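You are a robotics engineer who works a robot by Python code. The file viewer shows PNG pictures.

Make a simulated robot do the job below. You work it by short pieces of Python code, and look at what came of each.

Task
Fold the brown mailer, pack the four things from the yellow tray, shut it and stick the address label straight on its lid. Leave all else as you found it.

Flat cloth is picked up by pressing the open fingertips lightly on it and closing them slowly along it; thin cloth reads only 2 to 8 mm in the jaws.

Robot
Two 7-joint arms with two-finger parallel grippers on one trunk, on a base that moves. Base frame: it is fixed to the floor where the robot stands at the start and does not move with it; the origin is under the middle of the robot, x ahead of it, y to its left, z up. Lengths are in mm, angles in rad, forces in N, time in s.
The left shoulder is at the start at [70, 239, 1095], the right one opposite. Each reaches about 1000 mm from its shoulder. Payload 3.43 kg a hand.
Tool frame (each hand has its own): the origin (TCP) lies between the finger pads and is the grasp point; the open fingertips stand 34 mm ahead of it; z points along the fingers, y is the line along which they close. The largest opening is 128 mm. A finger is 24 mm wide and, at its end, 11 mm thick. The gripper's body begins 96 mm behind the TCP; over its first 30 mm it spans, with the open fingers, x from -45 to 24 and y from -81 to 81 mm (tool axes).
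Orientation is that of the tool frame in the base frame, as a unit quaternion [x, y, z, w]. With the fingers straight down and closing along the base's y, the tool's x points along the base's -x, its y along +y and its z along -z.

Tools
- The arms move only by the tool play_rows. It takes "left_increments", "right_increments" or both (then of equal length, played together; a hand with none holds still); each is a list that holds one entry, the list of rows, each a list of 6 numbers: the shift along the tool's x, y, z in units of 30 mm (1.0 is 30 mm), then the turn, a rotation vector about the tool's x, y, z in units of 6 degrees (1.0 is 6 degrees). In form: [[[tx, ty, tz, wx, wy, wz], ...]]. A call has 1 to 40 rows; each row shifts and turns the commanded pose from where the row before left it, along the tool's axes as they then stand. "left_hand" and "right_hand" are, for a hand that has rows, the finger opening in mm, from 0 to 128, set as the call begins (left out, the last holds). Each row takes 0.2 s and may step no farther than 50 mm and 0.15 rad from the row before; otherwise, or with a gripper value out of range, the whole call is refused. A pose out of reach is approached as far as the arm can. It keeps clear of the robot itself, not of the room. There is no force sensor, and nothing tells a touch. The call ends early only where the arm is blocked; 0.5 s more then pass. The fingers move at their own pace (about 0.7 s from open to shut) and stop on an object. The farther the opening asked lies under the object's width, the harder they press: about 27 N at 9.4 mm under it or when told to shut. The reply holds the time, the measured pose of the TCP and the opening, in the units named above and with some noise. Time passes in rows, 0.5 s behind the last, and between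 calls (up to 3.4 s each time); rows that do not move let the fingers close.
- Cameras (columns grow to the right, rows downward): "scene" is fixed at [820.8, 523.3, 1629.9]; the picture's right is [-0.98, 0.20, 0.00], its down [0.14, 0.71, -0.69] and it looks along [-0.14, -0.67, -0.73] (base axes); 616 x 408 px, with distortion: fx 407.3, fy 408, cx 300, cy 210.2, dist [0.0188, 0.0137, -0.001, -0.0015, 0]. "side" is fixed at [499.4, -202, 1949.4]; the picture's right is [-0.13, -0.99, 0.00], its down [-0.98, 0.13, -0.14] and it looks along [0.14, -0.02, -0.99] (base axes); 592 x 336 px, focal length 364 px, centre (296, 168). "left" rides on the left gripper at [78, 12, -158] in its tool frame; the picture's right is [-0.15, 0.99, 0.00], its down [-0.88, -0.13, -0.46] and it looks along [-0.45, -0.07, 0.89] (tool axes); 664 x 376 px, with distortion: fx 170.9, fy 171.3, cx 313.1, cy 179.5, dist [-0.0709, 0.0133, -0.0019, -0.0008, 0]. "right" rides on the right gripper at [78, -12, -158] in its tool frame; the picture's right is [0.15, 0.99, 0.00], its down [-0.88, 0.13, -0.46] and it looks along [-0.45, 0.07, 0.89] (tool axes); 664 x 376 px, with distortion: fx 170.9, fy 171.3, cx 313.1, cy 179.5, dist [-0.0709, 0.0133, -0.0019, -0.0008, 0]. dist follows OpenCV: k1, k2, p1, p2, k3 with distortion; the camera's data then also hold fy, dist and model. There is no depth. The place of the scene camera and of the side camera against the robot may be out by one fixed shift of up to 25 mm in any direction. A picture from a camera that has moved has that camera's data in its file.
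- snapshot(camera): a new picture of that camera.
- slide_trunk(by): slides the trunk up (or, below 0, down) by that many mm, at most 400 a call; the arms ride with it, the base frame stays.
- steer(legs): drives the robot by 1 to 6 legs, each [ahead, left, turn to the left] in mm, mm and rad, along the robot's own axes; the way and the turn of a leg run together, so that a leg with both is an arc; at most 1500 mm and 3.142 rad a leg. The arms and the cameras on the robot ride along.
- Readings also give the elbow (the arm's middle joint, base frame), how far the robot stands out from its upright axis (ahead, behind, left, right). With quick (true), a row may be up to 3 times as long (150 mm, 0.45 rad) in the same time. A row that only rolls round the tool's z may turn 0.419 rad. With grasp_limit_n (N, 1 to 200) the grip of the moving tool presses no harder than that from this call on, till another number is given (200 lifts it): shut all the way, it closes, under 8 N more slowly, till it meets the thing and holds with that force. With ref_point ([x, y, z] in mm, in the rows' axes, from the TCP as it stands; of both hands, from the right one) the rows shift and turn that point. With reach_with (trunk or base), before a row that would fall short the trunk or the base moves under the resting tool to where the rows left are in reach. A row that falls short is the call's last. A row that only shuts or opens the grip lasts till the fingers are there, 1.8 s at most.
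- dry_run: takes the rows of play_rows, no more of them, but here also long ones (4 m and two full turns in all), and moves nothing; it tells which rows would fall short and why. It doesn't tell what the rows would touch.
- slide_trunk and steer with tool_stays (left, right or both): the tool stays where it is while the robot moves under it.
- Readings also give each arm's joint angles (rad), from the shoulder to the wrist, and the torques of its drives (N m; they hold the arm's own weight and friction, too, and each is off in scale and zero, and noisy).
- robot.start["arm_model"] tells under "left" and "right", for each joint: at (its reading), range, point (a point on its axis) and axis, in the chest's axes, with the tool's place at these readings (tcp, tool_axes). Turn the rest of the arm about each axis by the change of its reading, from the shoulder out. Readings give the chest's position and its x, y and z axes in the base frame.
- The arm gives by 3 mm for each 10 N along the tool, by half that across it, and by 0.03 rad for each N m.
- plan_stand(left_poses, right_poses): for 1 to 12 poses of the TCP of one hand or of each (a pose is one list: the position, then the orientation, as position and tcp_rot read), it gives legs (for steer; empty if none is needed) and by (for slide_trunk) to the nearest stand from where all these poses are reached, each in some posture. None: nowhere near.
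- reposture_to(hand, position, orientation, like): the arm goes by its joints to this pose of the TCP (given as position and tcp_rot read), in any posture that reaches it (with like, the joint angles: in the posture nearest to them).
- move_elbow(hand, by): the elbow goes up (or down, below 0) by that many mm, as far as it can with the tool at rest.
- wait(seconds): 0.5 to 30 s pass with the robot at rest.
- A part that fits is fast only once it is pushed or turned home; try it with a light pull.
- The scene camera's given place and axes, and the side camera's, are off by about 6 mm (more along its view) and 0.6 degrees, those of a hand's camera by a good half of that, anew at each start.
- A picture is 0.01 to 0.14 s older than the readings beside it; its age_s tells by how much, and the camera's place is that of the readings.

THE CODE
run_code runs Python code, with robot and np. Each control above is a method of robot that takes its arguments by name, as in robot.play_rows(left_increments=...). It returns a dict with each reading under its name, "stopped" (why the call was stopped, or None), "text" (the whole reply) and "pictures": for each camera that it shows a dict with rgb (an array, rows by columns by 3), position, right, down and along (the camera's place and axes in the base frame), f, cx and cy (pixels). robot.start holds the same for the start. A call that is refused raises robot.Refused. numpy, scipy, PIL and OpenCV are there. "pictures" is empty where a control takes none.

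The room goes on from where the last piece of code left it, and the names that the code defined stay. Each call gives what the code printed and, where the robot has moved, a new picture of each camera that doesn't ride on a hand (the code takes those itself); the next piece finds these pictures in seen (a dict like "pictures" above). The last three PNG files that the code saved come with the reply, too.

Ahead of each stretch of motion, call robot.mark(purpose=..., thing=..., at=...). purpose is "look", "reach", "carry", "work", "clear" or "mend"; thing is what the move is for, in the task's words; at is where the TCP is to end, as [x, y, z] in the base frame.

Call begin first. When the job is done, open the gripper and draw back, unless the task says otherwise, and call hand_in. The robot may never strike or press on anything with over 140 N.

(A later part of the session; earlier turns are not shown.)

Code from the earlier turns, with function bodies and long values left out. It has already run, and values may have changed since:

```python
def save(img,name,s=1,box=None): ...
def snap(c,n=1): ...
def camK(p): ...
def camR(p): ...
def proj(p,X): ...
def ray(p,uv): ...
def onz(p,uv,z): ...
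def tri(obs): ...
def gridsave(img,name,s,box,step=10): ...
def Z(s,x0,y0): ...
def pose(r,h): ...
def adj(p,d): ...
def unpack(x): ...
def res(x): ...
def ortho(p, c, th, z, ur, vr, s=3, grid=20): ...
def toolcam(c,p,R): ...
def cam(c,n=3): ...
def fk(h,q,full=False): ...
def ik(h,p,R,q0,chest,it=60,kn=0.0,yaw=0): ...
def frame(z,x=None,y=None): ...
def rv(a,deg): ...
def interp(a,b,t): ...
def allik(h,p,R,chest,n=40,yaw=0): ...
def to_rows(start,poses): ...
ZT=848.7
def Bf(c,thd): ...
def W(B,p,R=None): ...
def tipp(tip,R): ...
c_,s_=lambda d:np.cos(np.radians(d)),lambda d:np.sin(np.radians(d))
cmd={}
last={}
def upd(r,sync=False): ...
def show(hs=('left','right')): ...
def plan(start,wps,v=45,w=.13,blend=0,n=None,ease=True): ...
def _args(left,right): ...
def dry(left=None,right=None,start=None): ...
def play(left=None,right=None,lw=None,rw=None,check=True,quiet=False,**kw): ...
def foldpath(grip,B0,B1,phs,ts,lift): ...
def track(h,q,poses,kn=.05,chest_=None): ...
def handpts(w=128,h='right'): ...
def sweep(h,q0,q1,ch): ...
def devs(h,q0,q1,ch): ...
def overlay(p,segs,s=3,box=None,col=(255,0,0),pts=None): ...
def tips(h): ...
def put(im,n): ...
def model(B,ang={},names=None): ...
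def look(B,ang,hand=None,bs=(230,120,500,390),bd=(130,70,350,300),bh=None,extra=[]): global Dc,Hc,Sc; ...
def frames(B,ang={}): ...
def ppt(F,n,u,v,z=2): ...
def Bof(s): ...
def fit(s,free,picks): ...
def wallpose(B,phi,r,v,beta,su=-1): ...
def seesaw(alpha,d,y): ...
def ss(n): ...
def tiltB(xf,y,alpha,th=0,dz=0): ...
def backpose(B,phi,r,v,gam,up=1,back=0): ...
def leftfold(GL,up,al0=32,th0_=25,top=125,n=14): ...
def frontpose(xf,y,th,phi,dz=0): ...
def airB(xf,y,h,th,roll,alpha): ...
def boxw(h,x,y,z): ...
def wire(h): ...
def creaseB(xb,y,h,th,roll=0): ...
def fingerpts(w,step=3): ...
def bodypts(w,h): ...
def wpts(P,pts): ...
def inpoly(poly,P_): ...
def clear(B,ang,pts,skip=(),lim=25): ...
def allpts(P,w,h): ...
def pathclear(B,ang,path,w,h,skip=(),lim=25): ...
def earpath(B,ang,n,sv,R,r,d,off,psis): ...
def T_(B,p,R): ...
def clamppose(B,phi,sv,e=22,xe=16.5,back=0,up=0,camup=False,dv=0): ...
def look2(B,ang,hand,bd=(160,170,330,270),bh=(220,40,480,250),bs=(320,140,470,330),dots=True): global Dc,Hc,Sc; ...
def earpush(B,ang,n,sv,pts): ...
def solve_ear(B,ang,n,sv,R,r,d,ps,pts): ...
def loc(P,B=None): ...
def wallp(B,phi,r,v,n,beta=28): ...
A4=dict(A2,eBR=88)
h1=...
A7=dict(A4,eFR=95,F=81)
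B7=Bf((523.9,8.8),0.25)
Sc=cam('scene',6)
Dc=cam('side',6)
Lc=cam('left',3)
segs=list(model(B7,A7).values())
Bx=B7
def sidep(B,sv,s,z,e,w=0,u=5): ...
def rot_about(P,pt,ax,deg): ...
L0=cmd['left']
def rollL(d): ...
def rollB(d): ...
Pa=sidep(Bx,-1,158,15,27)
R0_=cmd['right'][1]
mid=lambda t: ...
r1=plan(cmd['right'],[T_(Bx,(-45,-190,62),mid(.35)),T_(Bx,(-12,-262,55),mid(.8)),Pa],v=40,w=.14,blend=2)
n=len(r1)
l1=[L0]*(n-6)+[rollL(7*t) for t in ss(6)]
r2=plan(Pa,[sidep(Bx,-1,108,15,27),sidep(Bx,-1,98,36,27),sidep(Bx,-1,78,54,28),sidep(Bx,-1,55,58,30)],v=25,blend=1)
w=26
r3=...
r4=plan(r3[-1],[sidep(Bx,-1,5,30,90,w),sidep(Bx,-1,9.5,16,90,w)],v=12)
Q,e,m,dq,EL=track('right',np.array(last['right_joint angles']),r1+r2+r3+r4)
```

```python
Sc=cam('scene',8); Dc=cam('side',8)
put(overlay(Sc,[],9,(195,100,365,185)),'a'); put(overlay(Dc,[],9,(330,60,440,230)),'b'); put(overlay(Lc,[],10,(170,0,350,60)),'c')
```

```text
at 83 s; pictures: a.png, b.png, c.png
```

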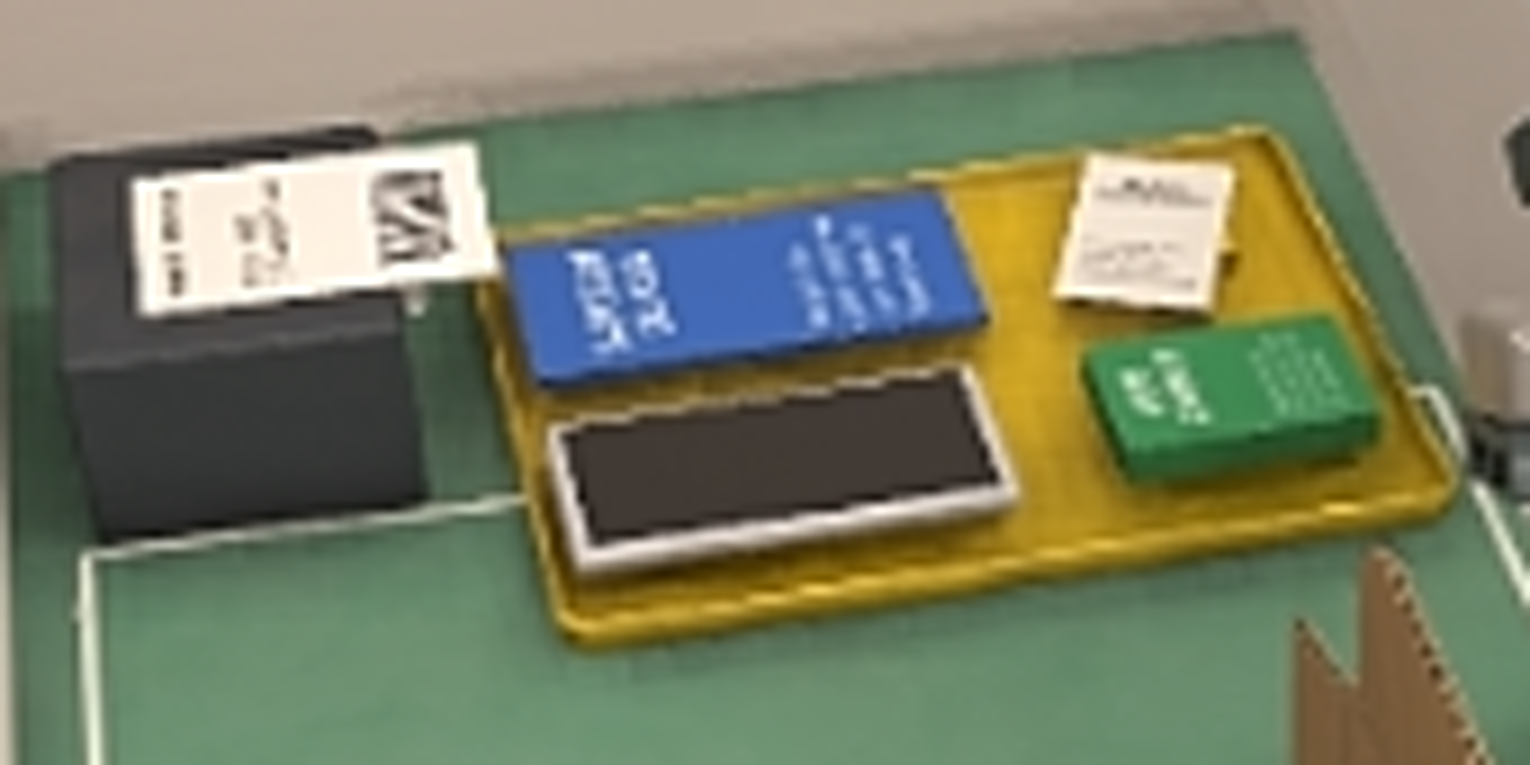

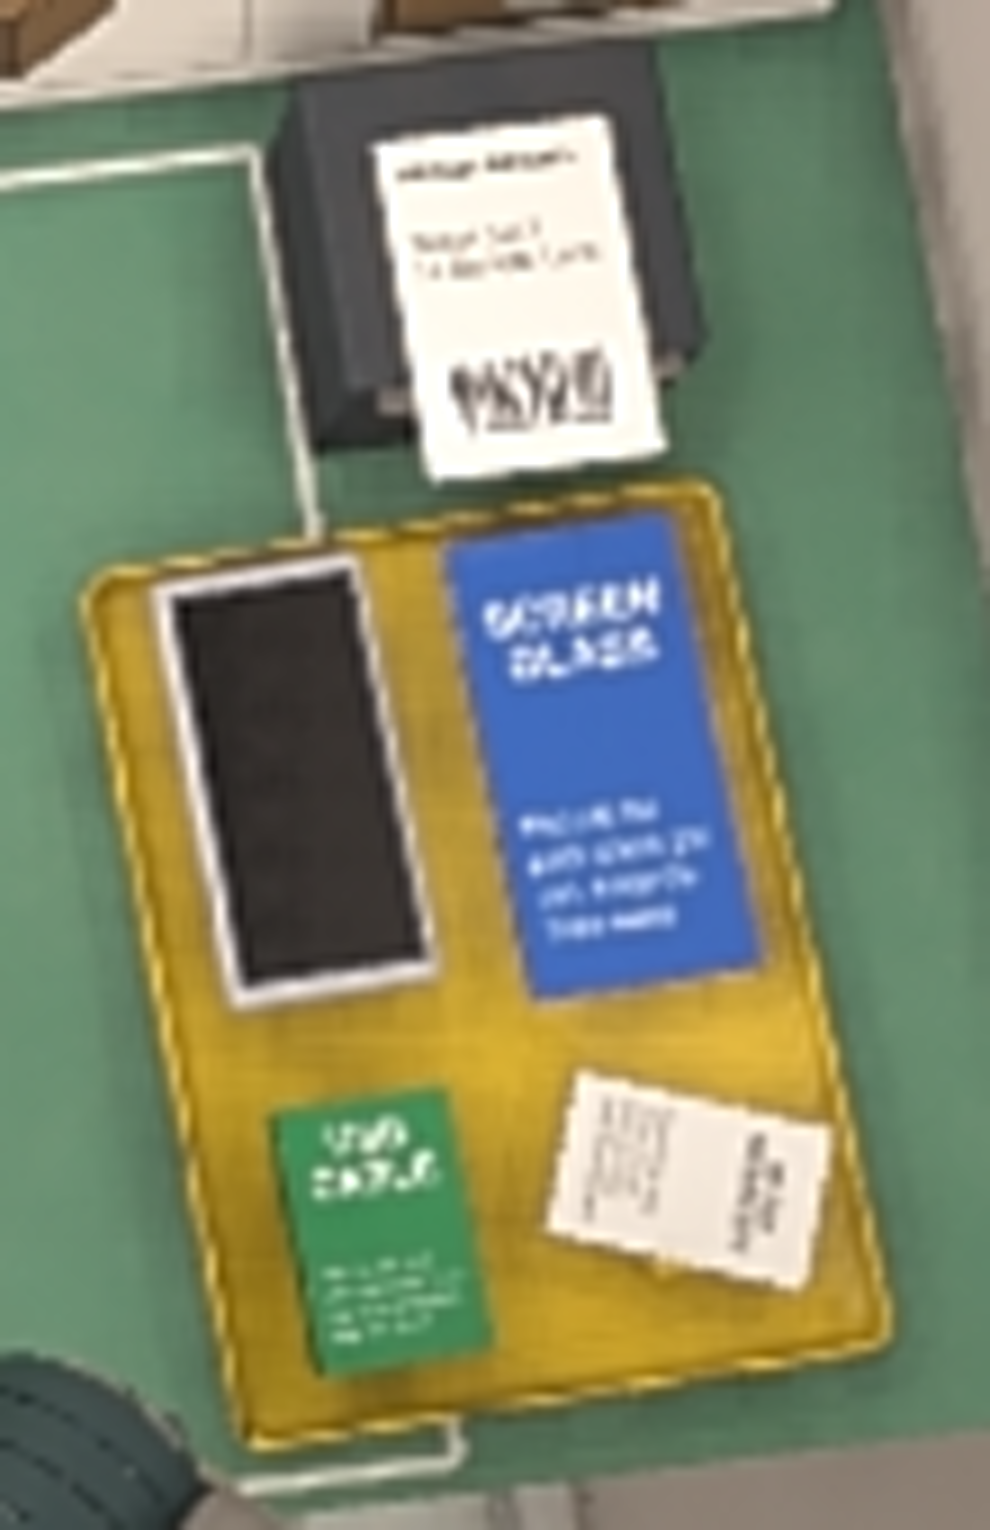

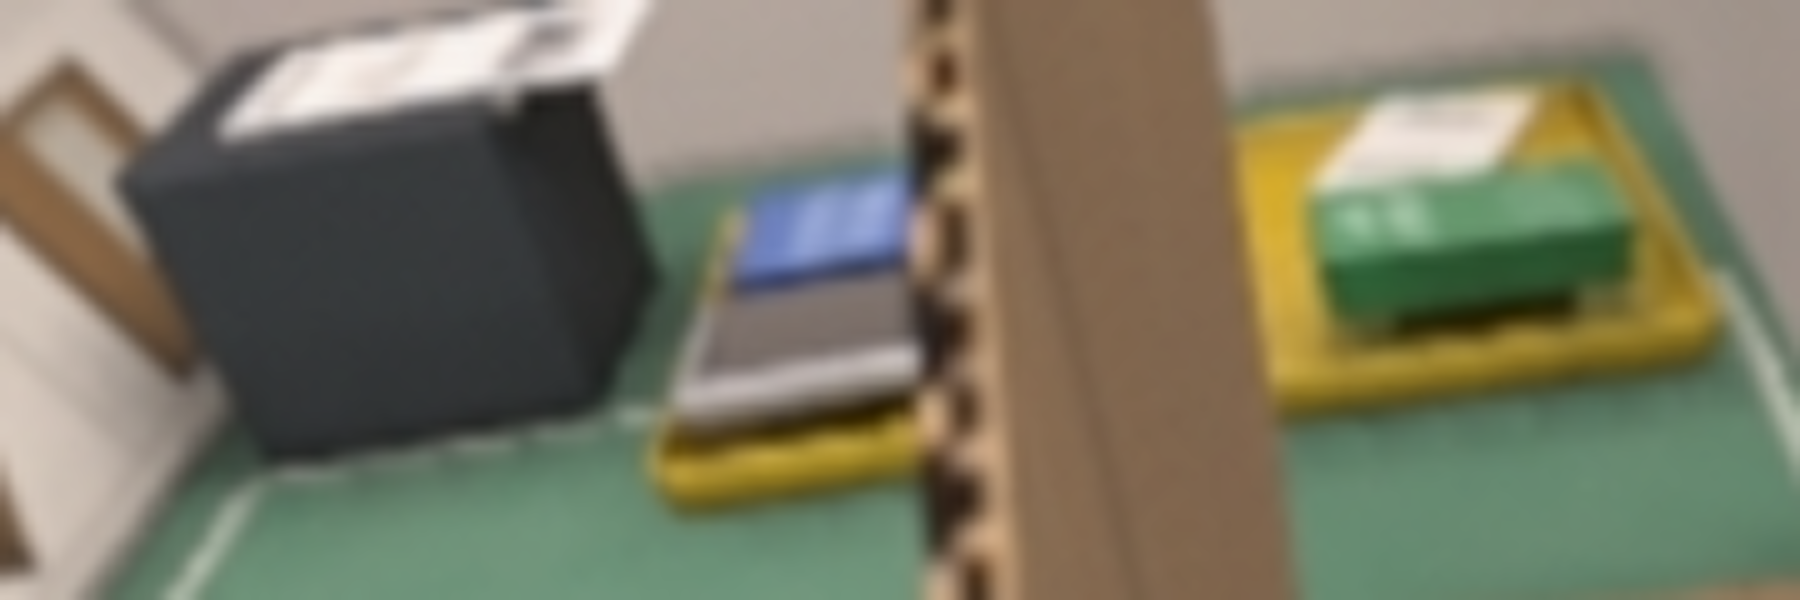

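```python
zs=Z(9,195,100); zd=Z(9,330,60)
items={'green':[((1116,452),(272,1113)),((1082,350),(448,1087)),((1335,313),(495,1345)),((1380,412),(318,1378))],
'phone':[((582,558),(152,583)),((545,422),(357,552)),((972,364),(441,975)),((1020,487),(232,1010))],
'blue':[((538,378),(443,545)),((499,243),(668,512)),((940,186),(767,966)),((990,314),(532,1003))],
'card':[((1055,297),(580,1068)),((1088,152),(836,1128)),((1236,164),(806,1292)),((1212,313),(545,1228))],
'label':[((143,316),(372,143)),((130,180),(609,113)),((476,141),(669,450)),((499,274),(430,485))]}
IT={}
for k,v in items.items():
    X=[]
    for a,b in v:
        x,res=tri([(Sc,zs(*a)),(Dc,zd(*b))]); X.append(x); print(k,np.round(x-[0,0,ZT],1),res)
    X=np.array(X); IT[k]=X; print('  centre',np.round(X.mean(0)-[0,0,ZT],1),'sides',np.round(np.linalg.norm(X-np.roll(X,-1,0),axis=1),1),'ang',np.round(np.degrees(np.arctan2(*(X[0]+X[1]-X[2]-X[3])[[1,0]])),1))
SC_tray,DC_tray=Sc,Dc
```

```text
green [ 584.2 -389.2   27.5] [array([0.7, 0.1]), array([ 0.1, -0.6])]
green [ 584.2 -447.4   26.4] [array([0.1, 0. ]), array([ 0. , -0.1])]
green [ 497.6 -448.1   28.8] [array([-0.4, -0.1]), array([-0.1,  0.4])]
green [ 496.1 -390.3   29.8] [array([0.3, 0. ]), array([ 0.1, -0.3])]
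  centre [ 540.5 -418.8   28.1] sides [58.2 86.6 57.9 88.2] ang 0.6
phone [ 764.  -375.4   24.3] [array([-0.3, -0.1]), array([-0. ,  0.3])]
phone [ 766.6 -445.4   25.3] [array([0., 0.]), array([ 0., -0.])]
phone [ 621.4 -451.7   23. ] [array([0.1, 0. ]), array([ 0. , -0.1])]
phone [ 618.9 -381.2   25. ] [array([0.3, 0.1]), array([ 0.1, -0.3])]
  centre [ 692.7 -413.4   24.4] sides [ 70.1 145.3  70.5 145.2] ang 2.4
blue [ 766.1 -475.5   21.2] [array([-0.1, -0. ]), array([-0. ,  0.1])]
blue [ 769.1 -553.    22.2] [array([0.4, 0.1]), array([ 0.1, -0.4])]
blue [ 611.2 -560.1   20.4] [array([0.1, 0. ]), array([ 0. , -0.1])]
blue [ 608.9 -480.7   20.9] [array([0.2, 0. ]), array([ 0. , -0.2])]
  centre [ 688.8 -517.3   21.2] sides [ 77.5 158.   79.4 157.2] ang 2.2
card [ 584.6 -493.9   15.6] [array([-0.3, -0.1]), array([-0.1,  0.3])]
card [ 554.6 -573.8   18.4] [array([-0.2, -0. ]), array([-0. ,  0.2])]
card [ 503.4 -555.    18.7] [array([0.1, 0. ]), array([ 0. , -0.1])]
card [ 533.6 -473.7   15.9] [array([-0.3, -0.1]), array([-0.1,  0.3])]
  centre [ 544.  -524.1   17.1] sides [85.4 54.6 86.7 54.9] ang -20.9
label [ 889.2 -459.3   75.2] [array([-0.1, -0. ]), array([-0. ,  0.1])]
label [ 890.1 -538.2   74.1] [array([-0.1, -0. ]), array([-0. ,  0.1])]
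label [ 774.9 -538.7   74.2] [array([-0.1, -0. ]), array([-0. ,  0.1])]
label [ 774.5 -461.    73.8] [array([0.4, 0.1]), array([ 0.1, -0.4])]
  centre [ 832.2 -499.3   74.3] sides [ 78.9 115.2  77.7 114.7] ang 0.5
at 83 s; pictures: none, as the robot has not moved
```

```python
def trayclear(path,w,h='right'):
    m=999
    for P in path:
        X=allpts(P,w,h); k=(X[:,1]<-345)&(X[:,0]>465)
        if k.any(): m=min(m,X[k,2].min()-ZT)
    return round(m,1)
RO=9
Pa=sidep(Bx,-1,152,24,35)
mid=lambda t: interp((np.zeros(3),R0_),(np.zeros(3),Pa[1]),t)[1]
r1=plan(cmd['right'],[T_(Bx,(-45,-190,66),mid(.35)),T_(Bx,(-12,-262,66),mid(.8)),Pa],v=40,w=.14,blend=2)
n=len(r1); ds=[0]*(n-6)+list(RO*np.array(ss(6))); l1=[rollL(d) for d in ds]
for P,d in zip(r1,ds): print(loc(P),round(d,1),clear(rollB(d),A7,allpts(P,0,'right')))
print(trayclear(r1,0))
robot.mark(purpose='reach',thing="brown mailer's right side panel",at=Pa[0].tolist())
play(left=l1,right=r1,rw=0)
look(rollB(RO),dict(A7,oL=RO,oR=-3),'left')
```

```text
[ -59.6 -151.4   39.7] 0 {}
[ -57.2 -158.2   44.2] 0 {}
[ -53.6 -168.2   50.9] 0 {}
[ -49.7 -178.3   57.8] 0 {}
[ -45.4 -188.9   63.4] 0 {}
[ -40.3 -201.    65.8] 0 {}
[ -34.5 -214.2   65.9] 0 {}
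[ -28.4 -227.5   66. ] 0 {}
[ -22.2 -240.8   66. ] 0.7 {}
[ -15.8 -253.4   65. ] 2.3 {}
[  -9.1 -260.3   57. ] 4.5 {}
[  -2.1 -261.    41.4] 6.7 {'iR': 18.3}
[   2.6 -260.7   29.7] 8.3 {'iR': 22.1, 'table': 20.5}
[   5.  -260.5   24. ] 9.0 {'table': 15.0}
49.2
left tip [593.48  85.91 897.13] err [ 0.09 -0.67  5.33] rot [0.67 0.02 0.08] w 2.8 q [ 0.94  0.52 -1.39  1.34 -0.86  0.74 -1.43] elb [360.8, 553.5, 1111.5]
right tip [ 530.39 -251.54  873.41] err [0.44 0.13 0.7 ] rot [0.03 0.04 0.16] w 0.3 q [ 0.87  1.06 -1.32  1.18  2.44 -1.23 -0.34] elb [226.7, -472.9, 1187.0]
t 86.7 chest [-23.0, 122.2, 1333.5]
at 87 s; pictures: scene, side, a.png, b.png, c.png
```

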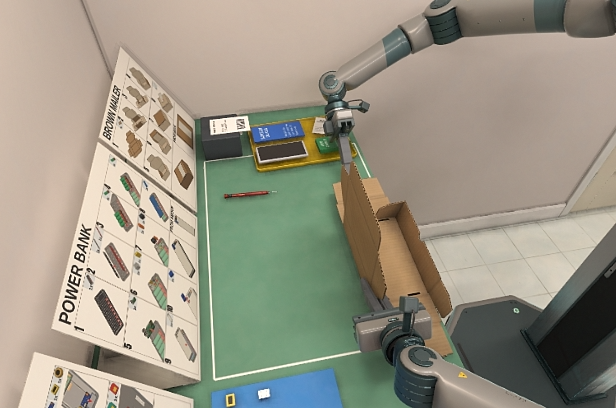

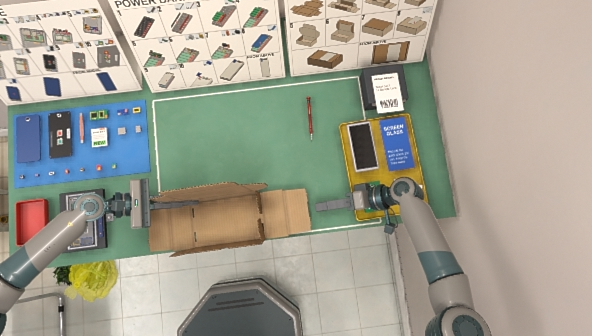

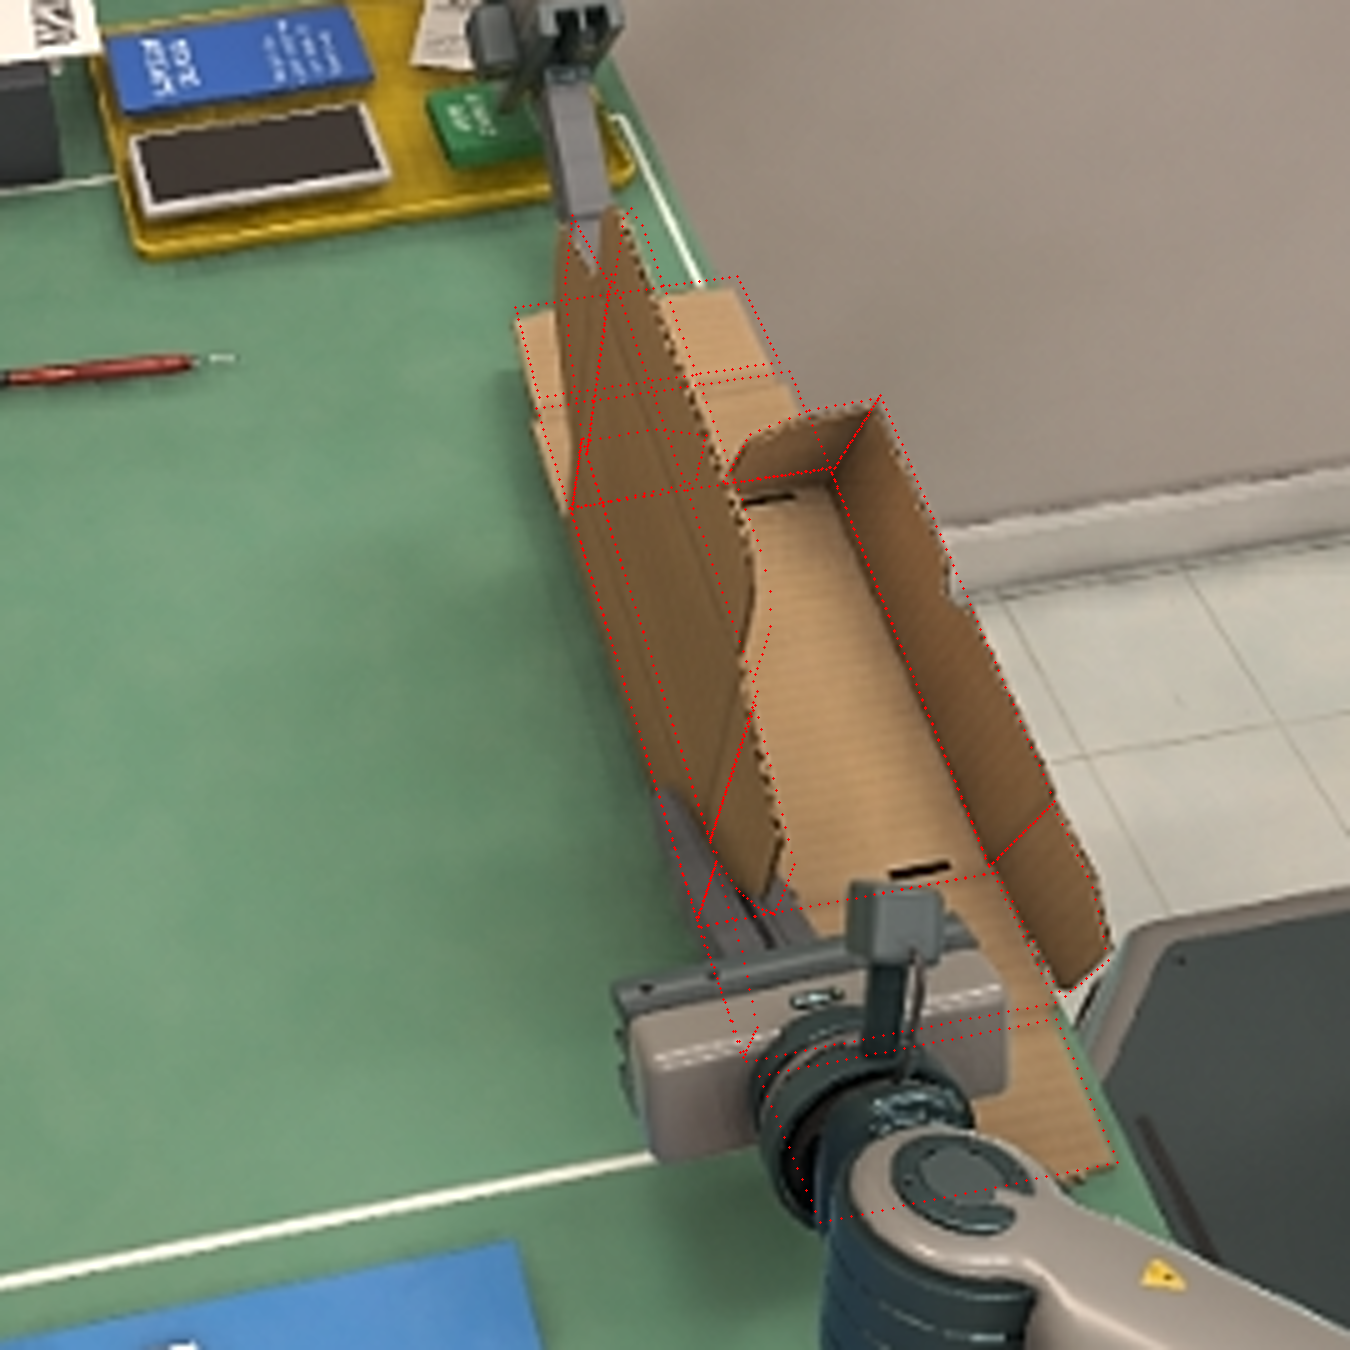

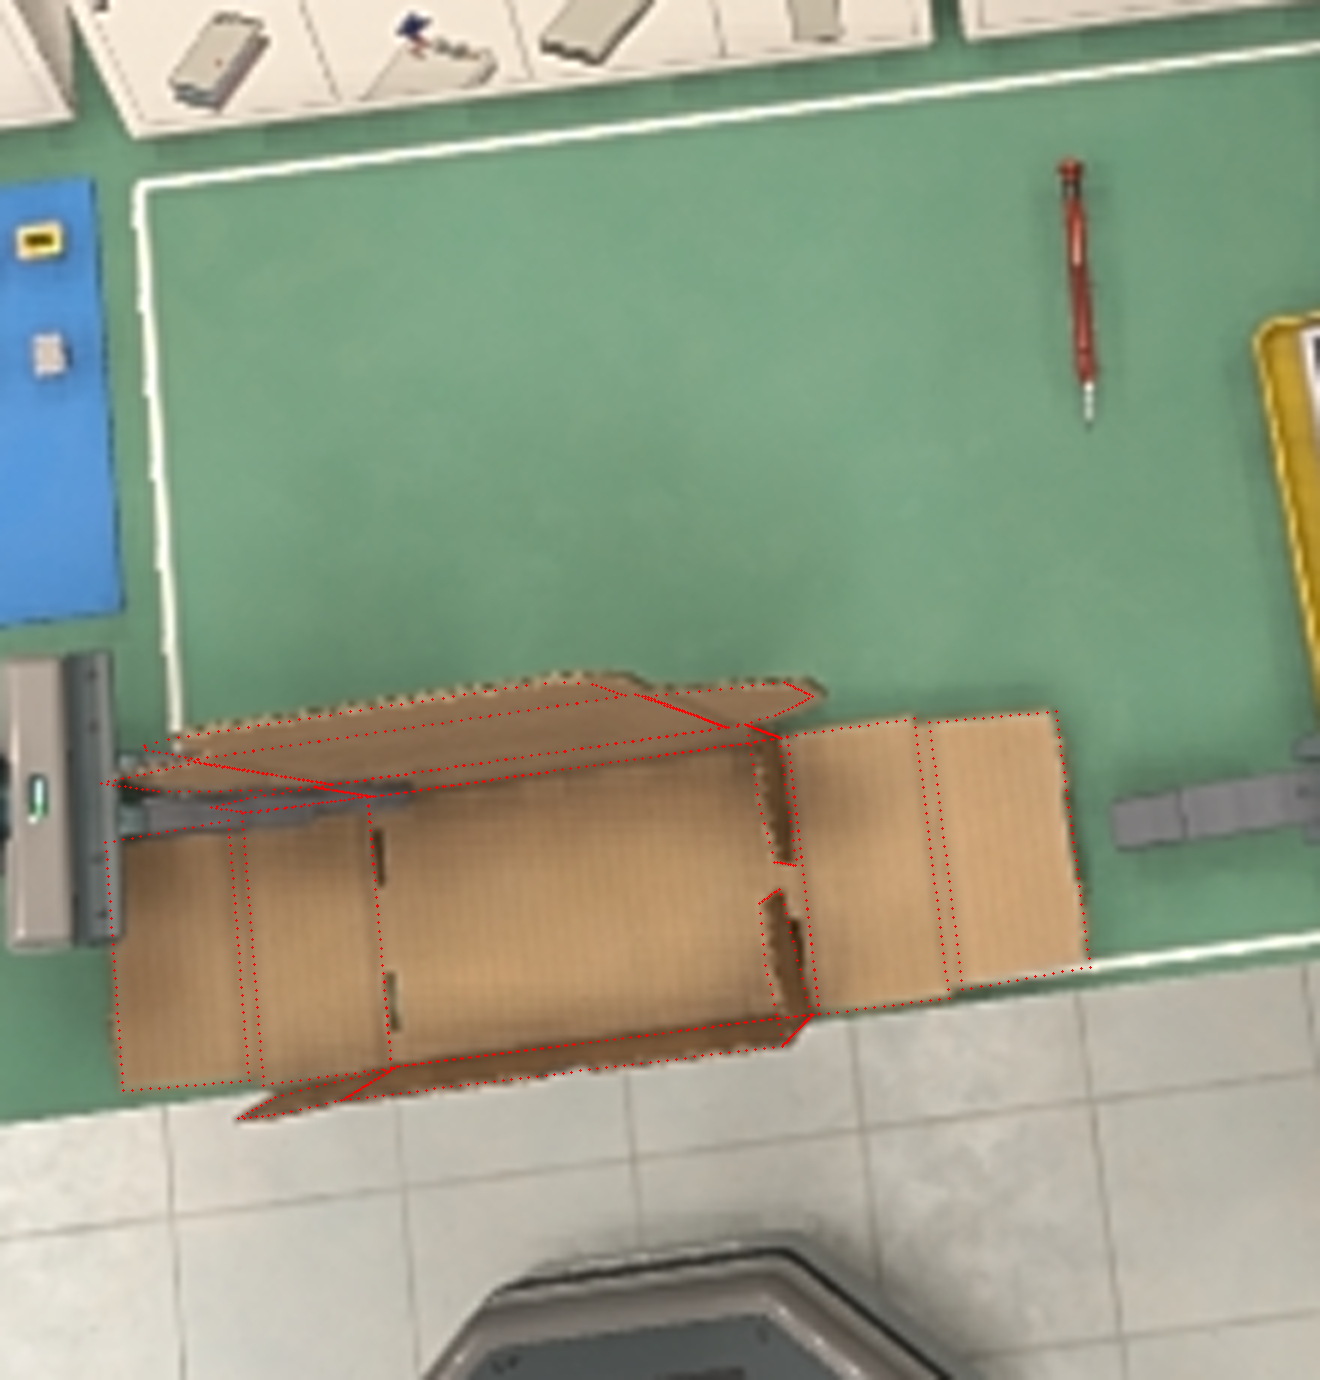

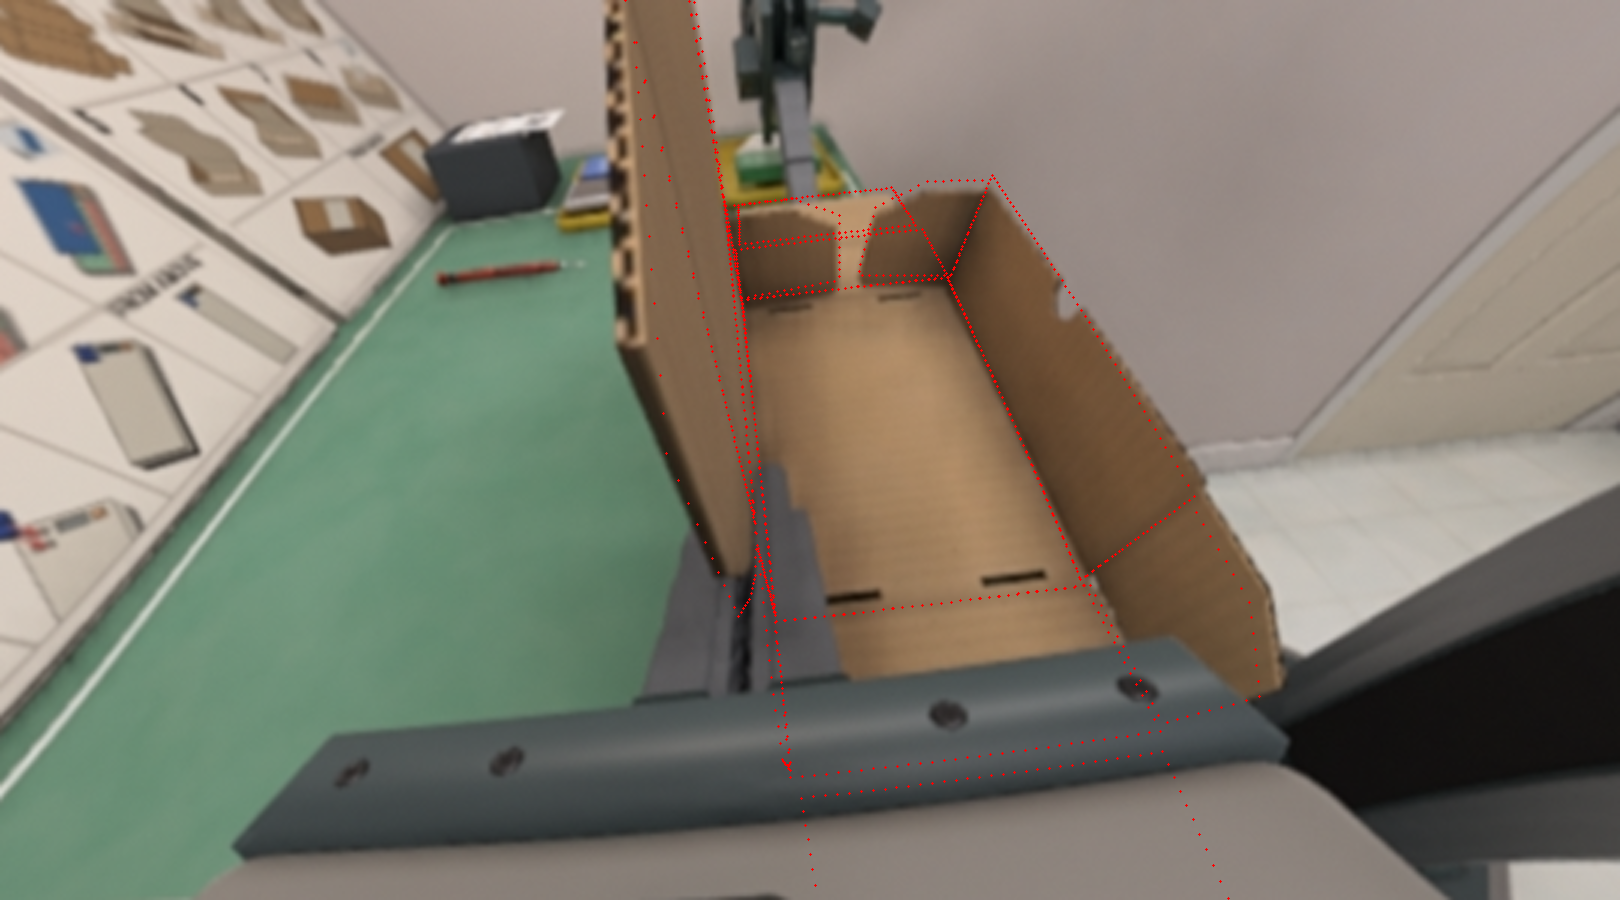

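```python
zs=Z(5,230,120); zd=Z(6,130,70)
for a,b in[((515,322),(1057,712)),((735,288),(1090,967)),((875,402),(783,1045))]:
    x,res=tri([(Sc,zs(*a)),(Dc,zd(*b))]); print(np.round(Bx[1].T@(x-Bx[0]),1),res)
Hc=cam('right'); put(overlay(Hc,[],4,(150,20,520,260)),'c')
```

```text
[  61.1 -236.9   38.7] [array([-0.2, -0. ]), array([-0.1,  0.2])]
[ -61.1 -236.6   40.7] [array([0., 0.]), array([ 0., -0.])]
[-75.4 -93.1  91.8] [array([0.4, 0. ]), array([ 0.1, -0.3])]
at 87 s; pictures: c.png
```

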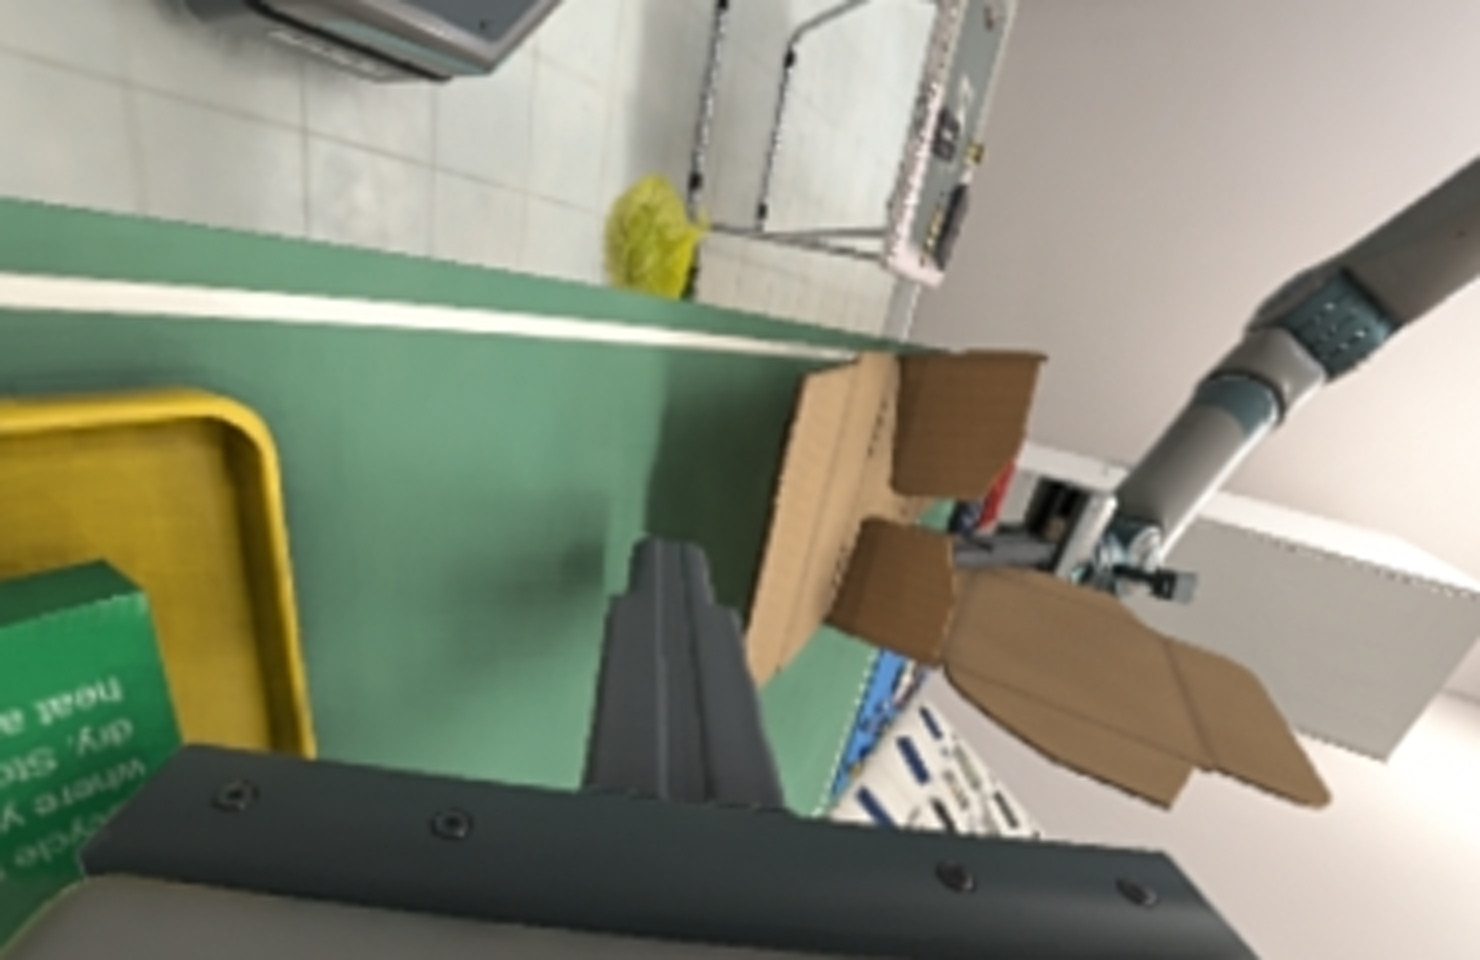

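```python
wp=[(135,17),(119,17),(111,28),(100,46),(80,60),(56,58)]
r2=plan(Pa,[sidep(Bx,-1,s,z,35) for s,z in wp],v=19,blend=1)
n=len(r2); print(n)
ds=[RO,RO,RO]+list(RO*(1-np.array(ss(5)))); ds+=[0]*(n-len(ds)); l2=[rollL(d) for d in ds]
for P,d in zip(r2,ds):
    q=loc(P); s=-q[1]-108.5-6.3; z=q[2]+9; hz=1.5+30*d/RO
    t=[t for t in np.arange(0,100,.5) if np.hypot(s+t*c_(35),z+t*s_(35)-hz)<131.5]
    print(q,round(d,1),'t',t[-1] if t else None,'angle',round(np.degrees(np.arctan2(z-hz,s))))
print(trayclear(r2,0))
robot.mark(purpose='work',thing="brown mailer's right side panel",at=r2[-1][0].tolist())
play(left=l2,right=r2)
look(Bx,dict(A7,oR=50,iR=8),'left')
```

```text
9
[   5.  -255.5   21.9] 9 t None angle 0
[   5.  -245.1   18.3] 9 t 1.0 angle -2
[   5.  -229.    18.7] 9 t 20.5 angle -2
[   5.  -218.1   30.5] 8.1 t 30.5 angle 6
[   5.  -208.9   44.1] 5.8 t 33.0 angle 19
[   5.  -196.3   54.5] 3.2 t 35.0 angle 32
[   5.  -180.9   59.3] 0.9 t 40.0 angle 44
[   5.  -169.9   58.4] 0.0 t 46.5 angle 50
[   5.  -164.5   58. ] 0 t 50.5 angle 53
43.5
left tip [593.43  82.01 889.48] err [0.05 2.19 2.46] rot [-0.55  0.04  0.02] w 2.8 q [ 1.05  0.52 -1.52  1.4  -0.98  0.67 -1.24] elb [381.3, 548.3, 1139.1]
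right tip [ 529.72 -156.08  907.76] err [ 0.26 -0.37  1.1 ] rot [-0.08  0.15  0.21] w 0.3 q [ 0.92  1.07 -1.35  1.48  2.36 -1.02 -0.1 ] elb [232.7, -473.3, 1198.0]
t 89.0 chest [-21.4, 124.6, 1332.8]
at 89 s; pictures: scene, side, a.png, b.png, c.png
```

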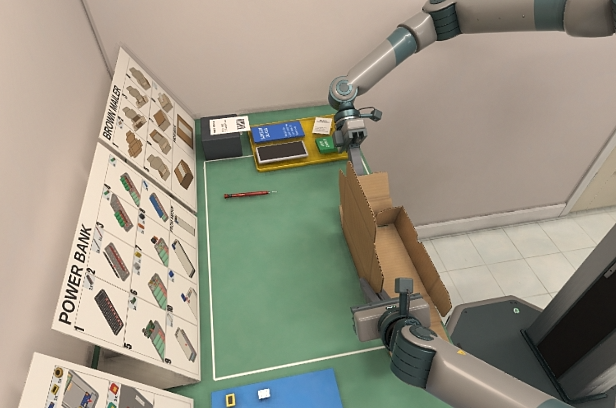

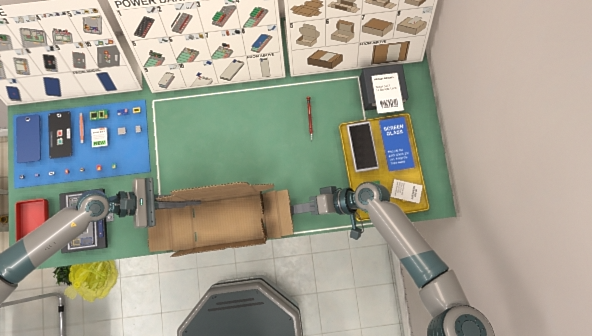

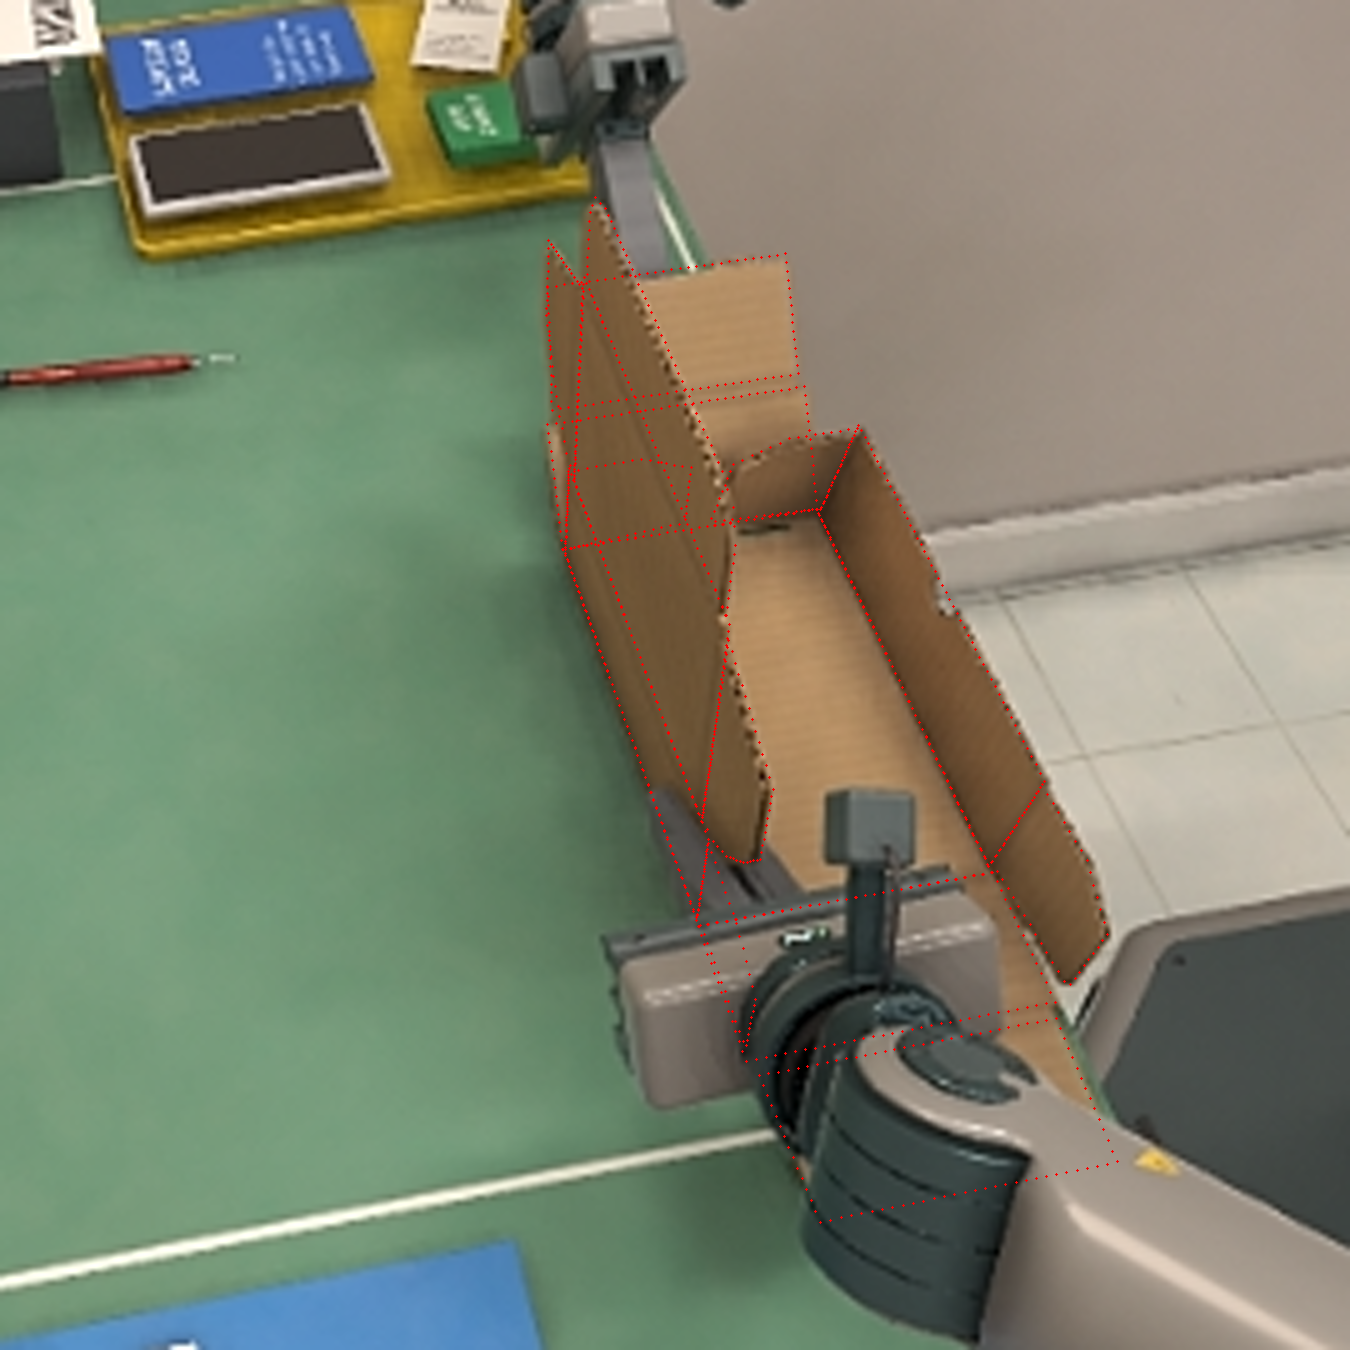

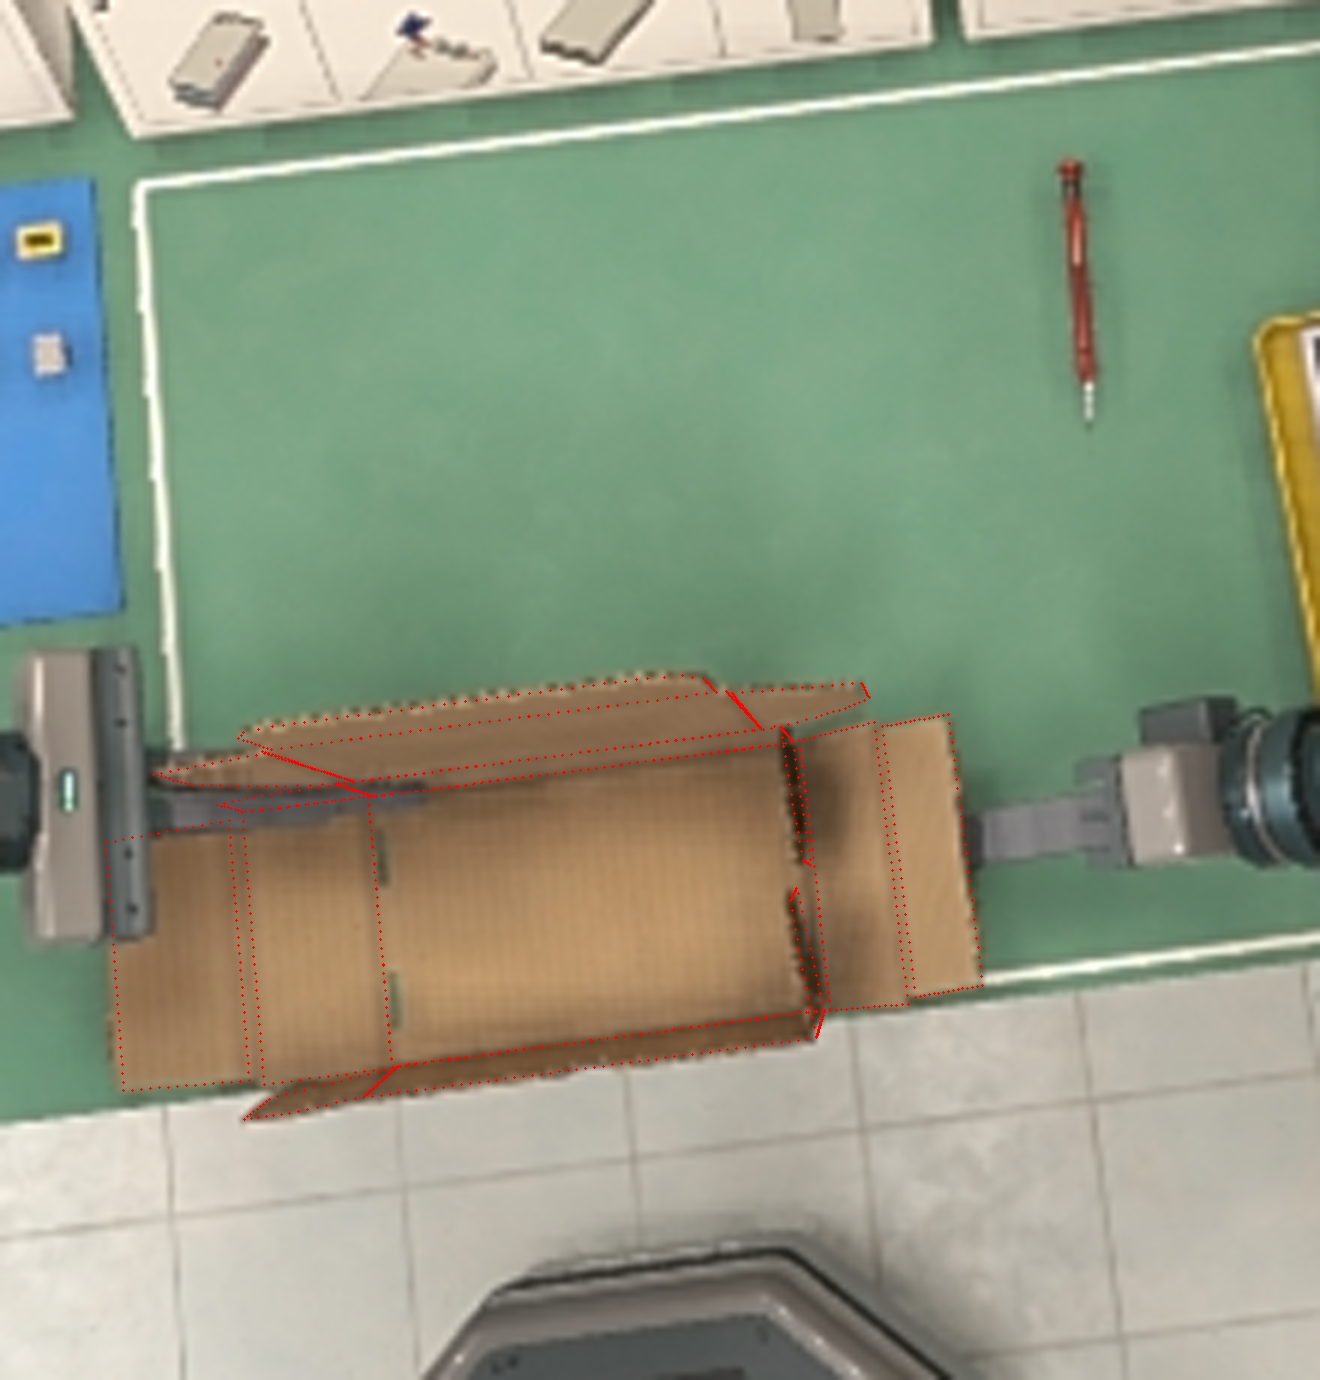

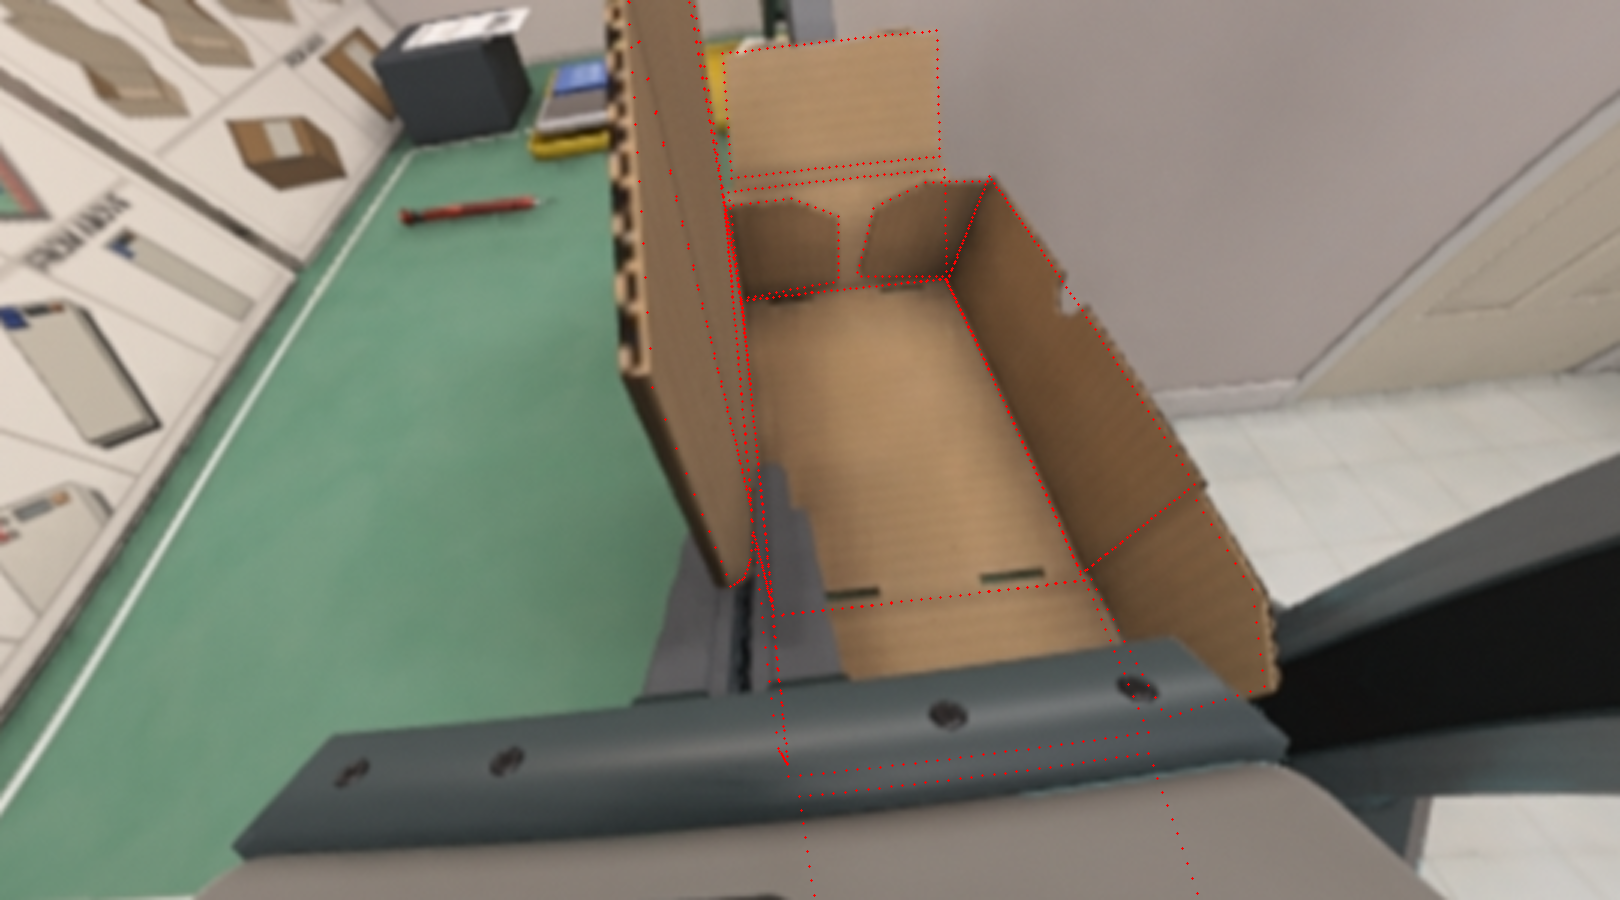

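```python
Bx=Bf((523.8,9.8),0.15)
w=26
r3=plan(cmd['right'],[sidep(Bx,-1,30,50,35,w),sidep(Bx,-1,4,50,38,w)]+[sidep(Bx,-1,2.5,50,e,w) for e in (48,60,72)],v=18,w=.12,blend=1)
robot.mark(purpose='work',thing="brown mailer's right side wall",at=r3[-1][0].tolist())
play(right=r3,rw=w); show(['left'])
look(Bx,dict(A7,oR=90,iR=95),'left')
```

```text
right tip [530.4  -93.86 912.37] err [ 1.31 -5.07  9.65] rot [ 0.06  0.   -0.15] w 24.3 q [ 1.34  0.91 -1.71  1.86  1.53 -1.05  0.92] elb [324.3, -433.2, 1264.0]
t 91.6 chest [-22.1, 125.0, 1334.9]
left tip [594.08  87.35 888.58] err [0.95 7.39 1.76] rot [-0.12  0.92  0.09] w 3.0 q [ 1.05  0.52 -1.52  1.38 -0.97  0.7  -1.24] elb [382.1, 552.0, 1140.9]
t 91.6 chest [-22.1, 125.0, 1334.9]
at 92 s; pictures: scene, side, a.png, b.png, c.png
```

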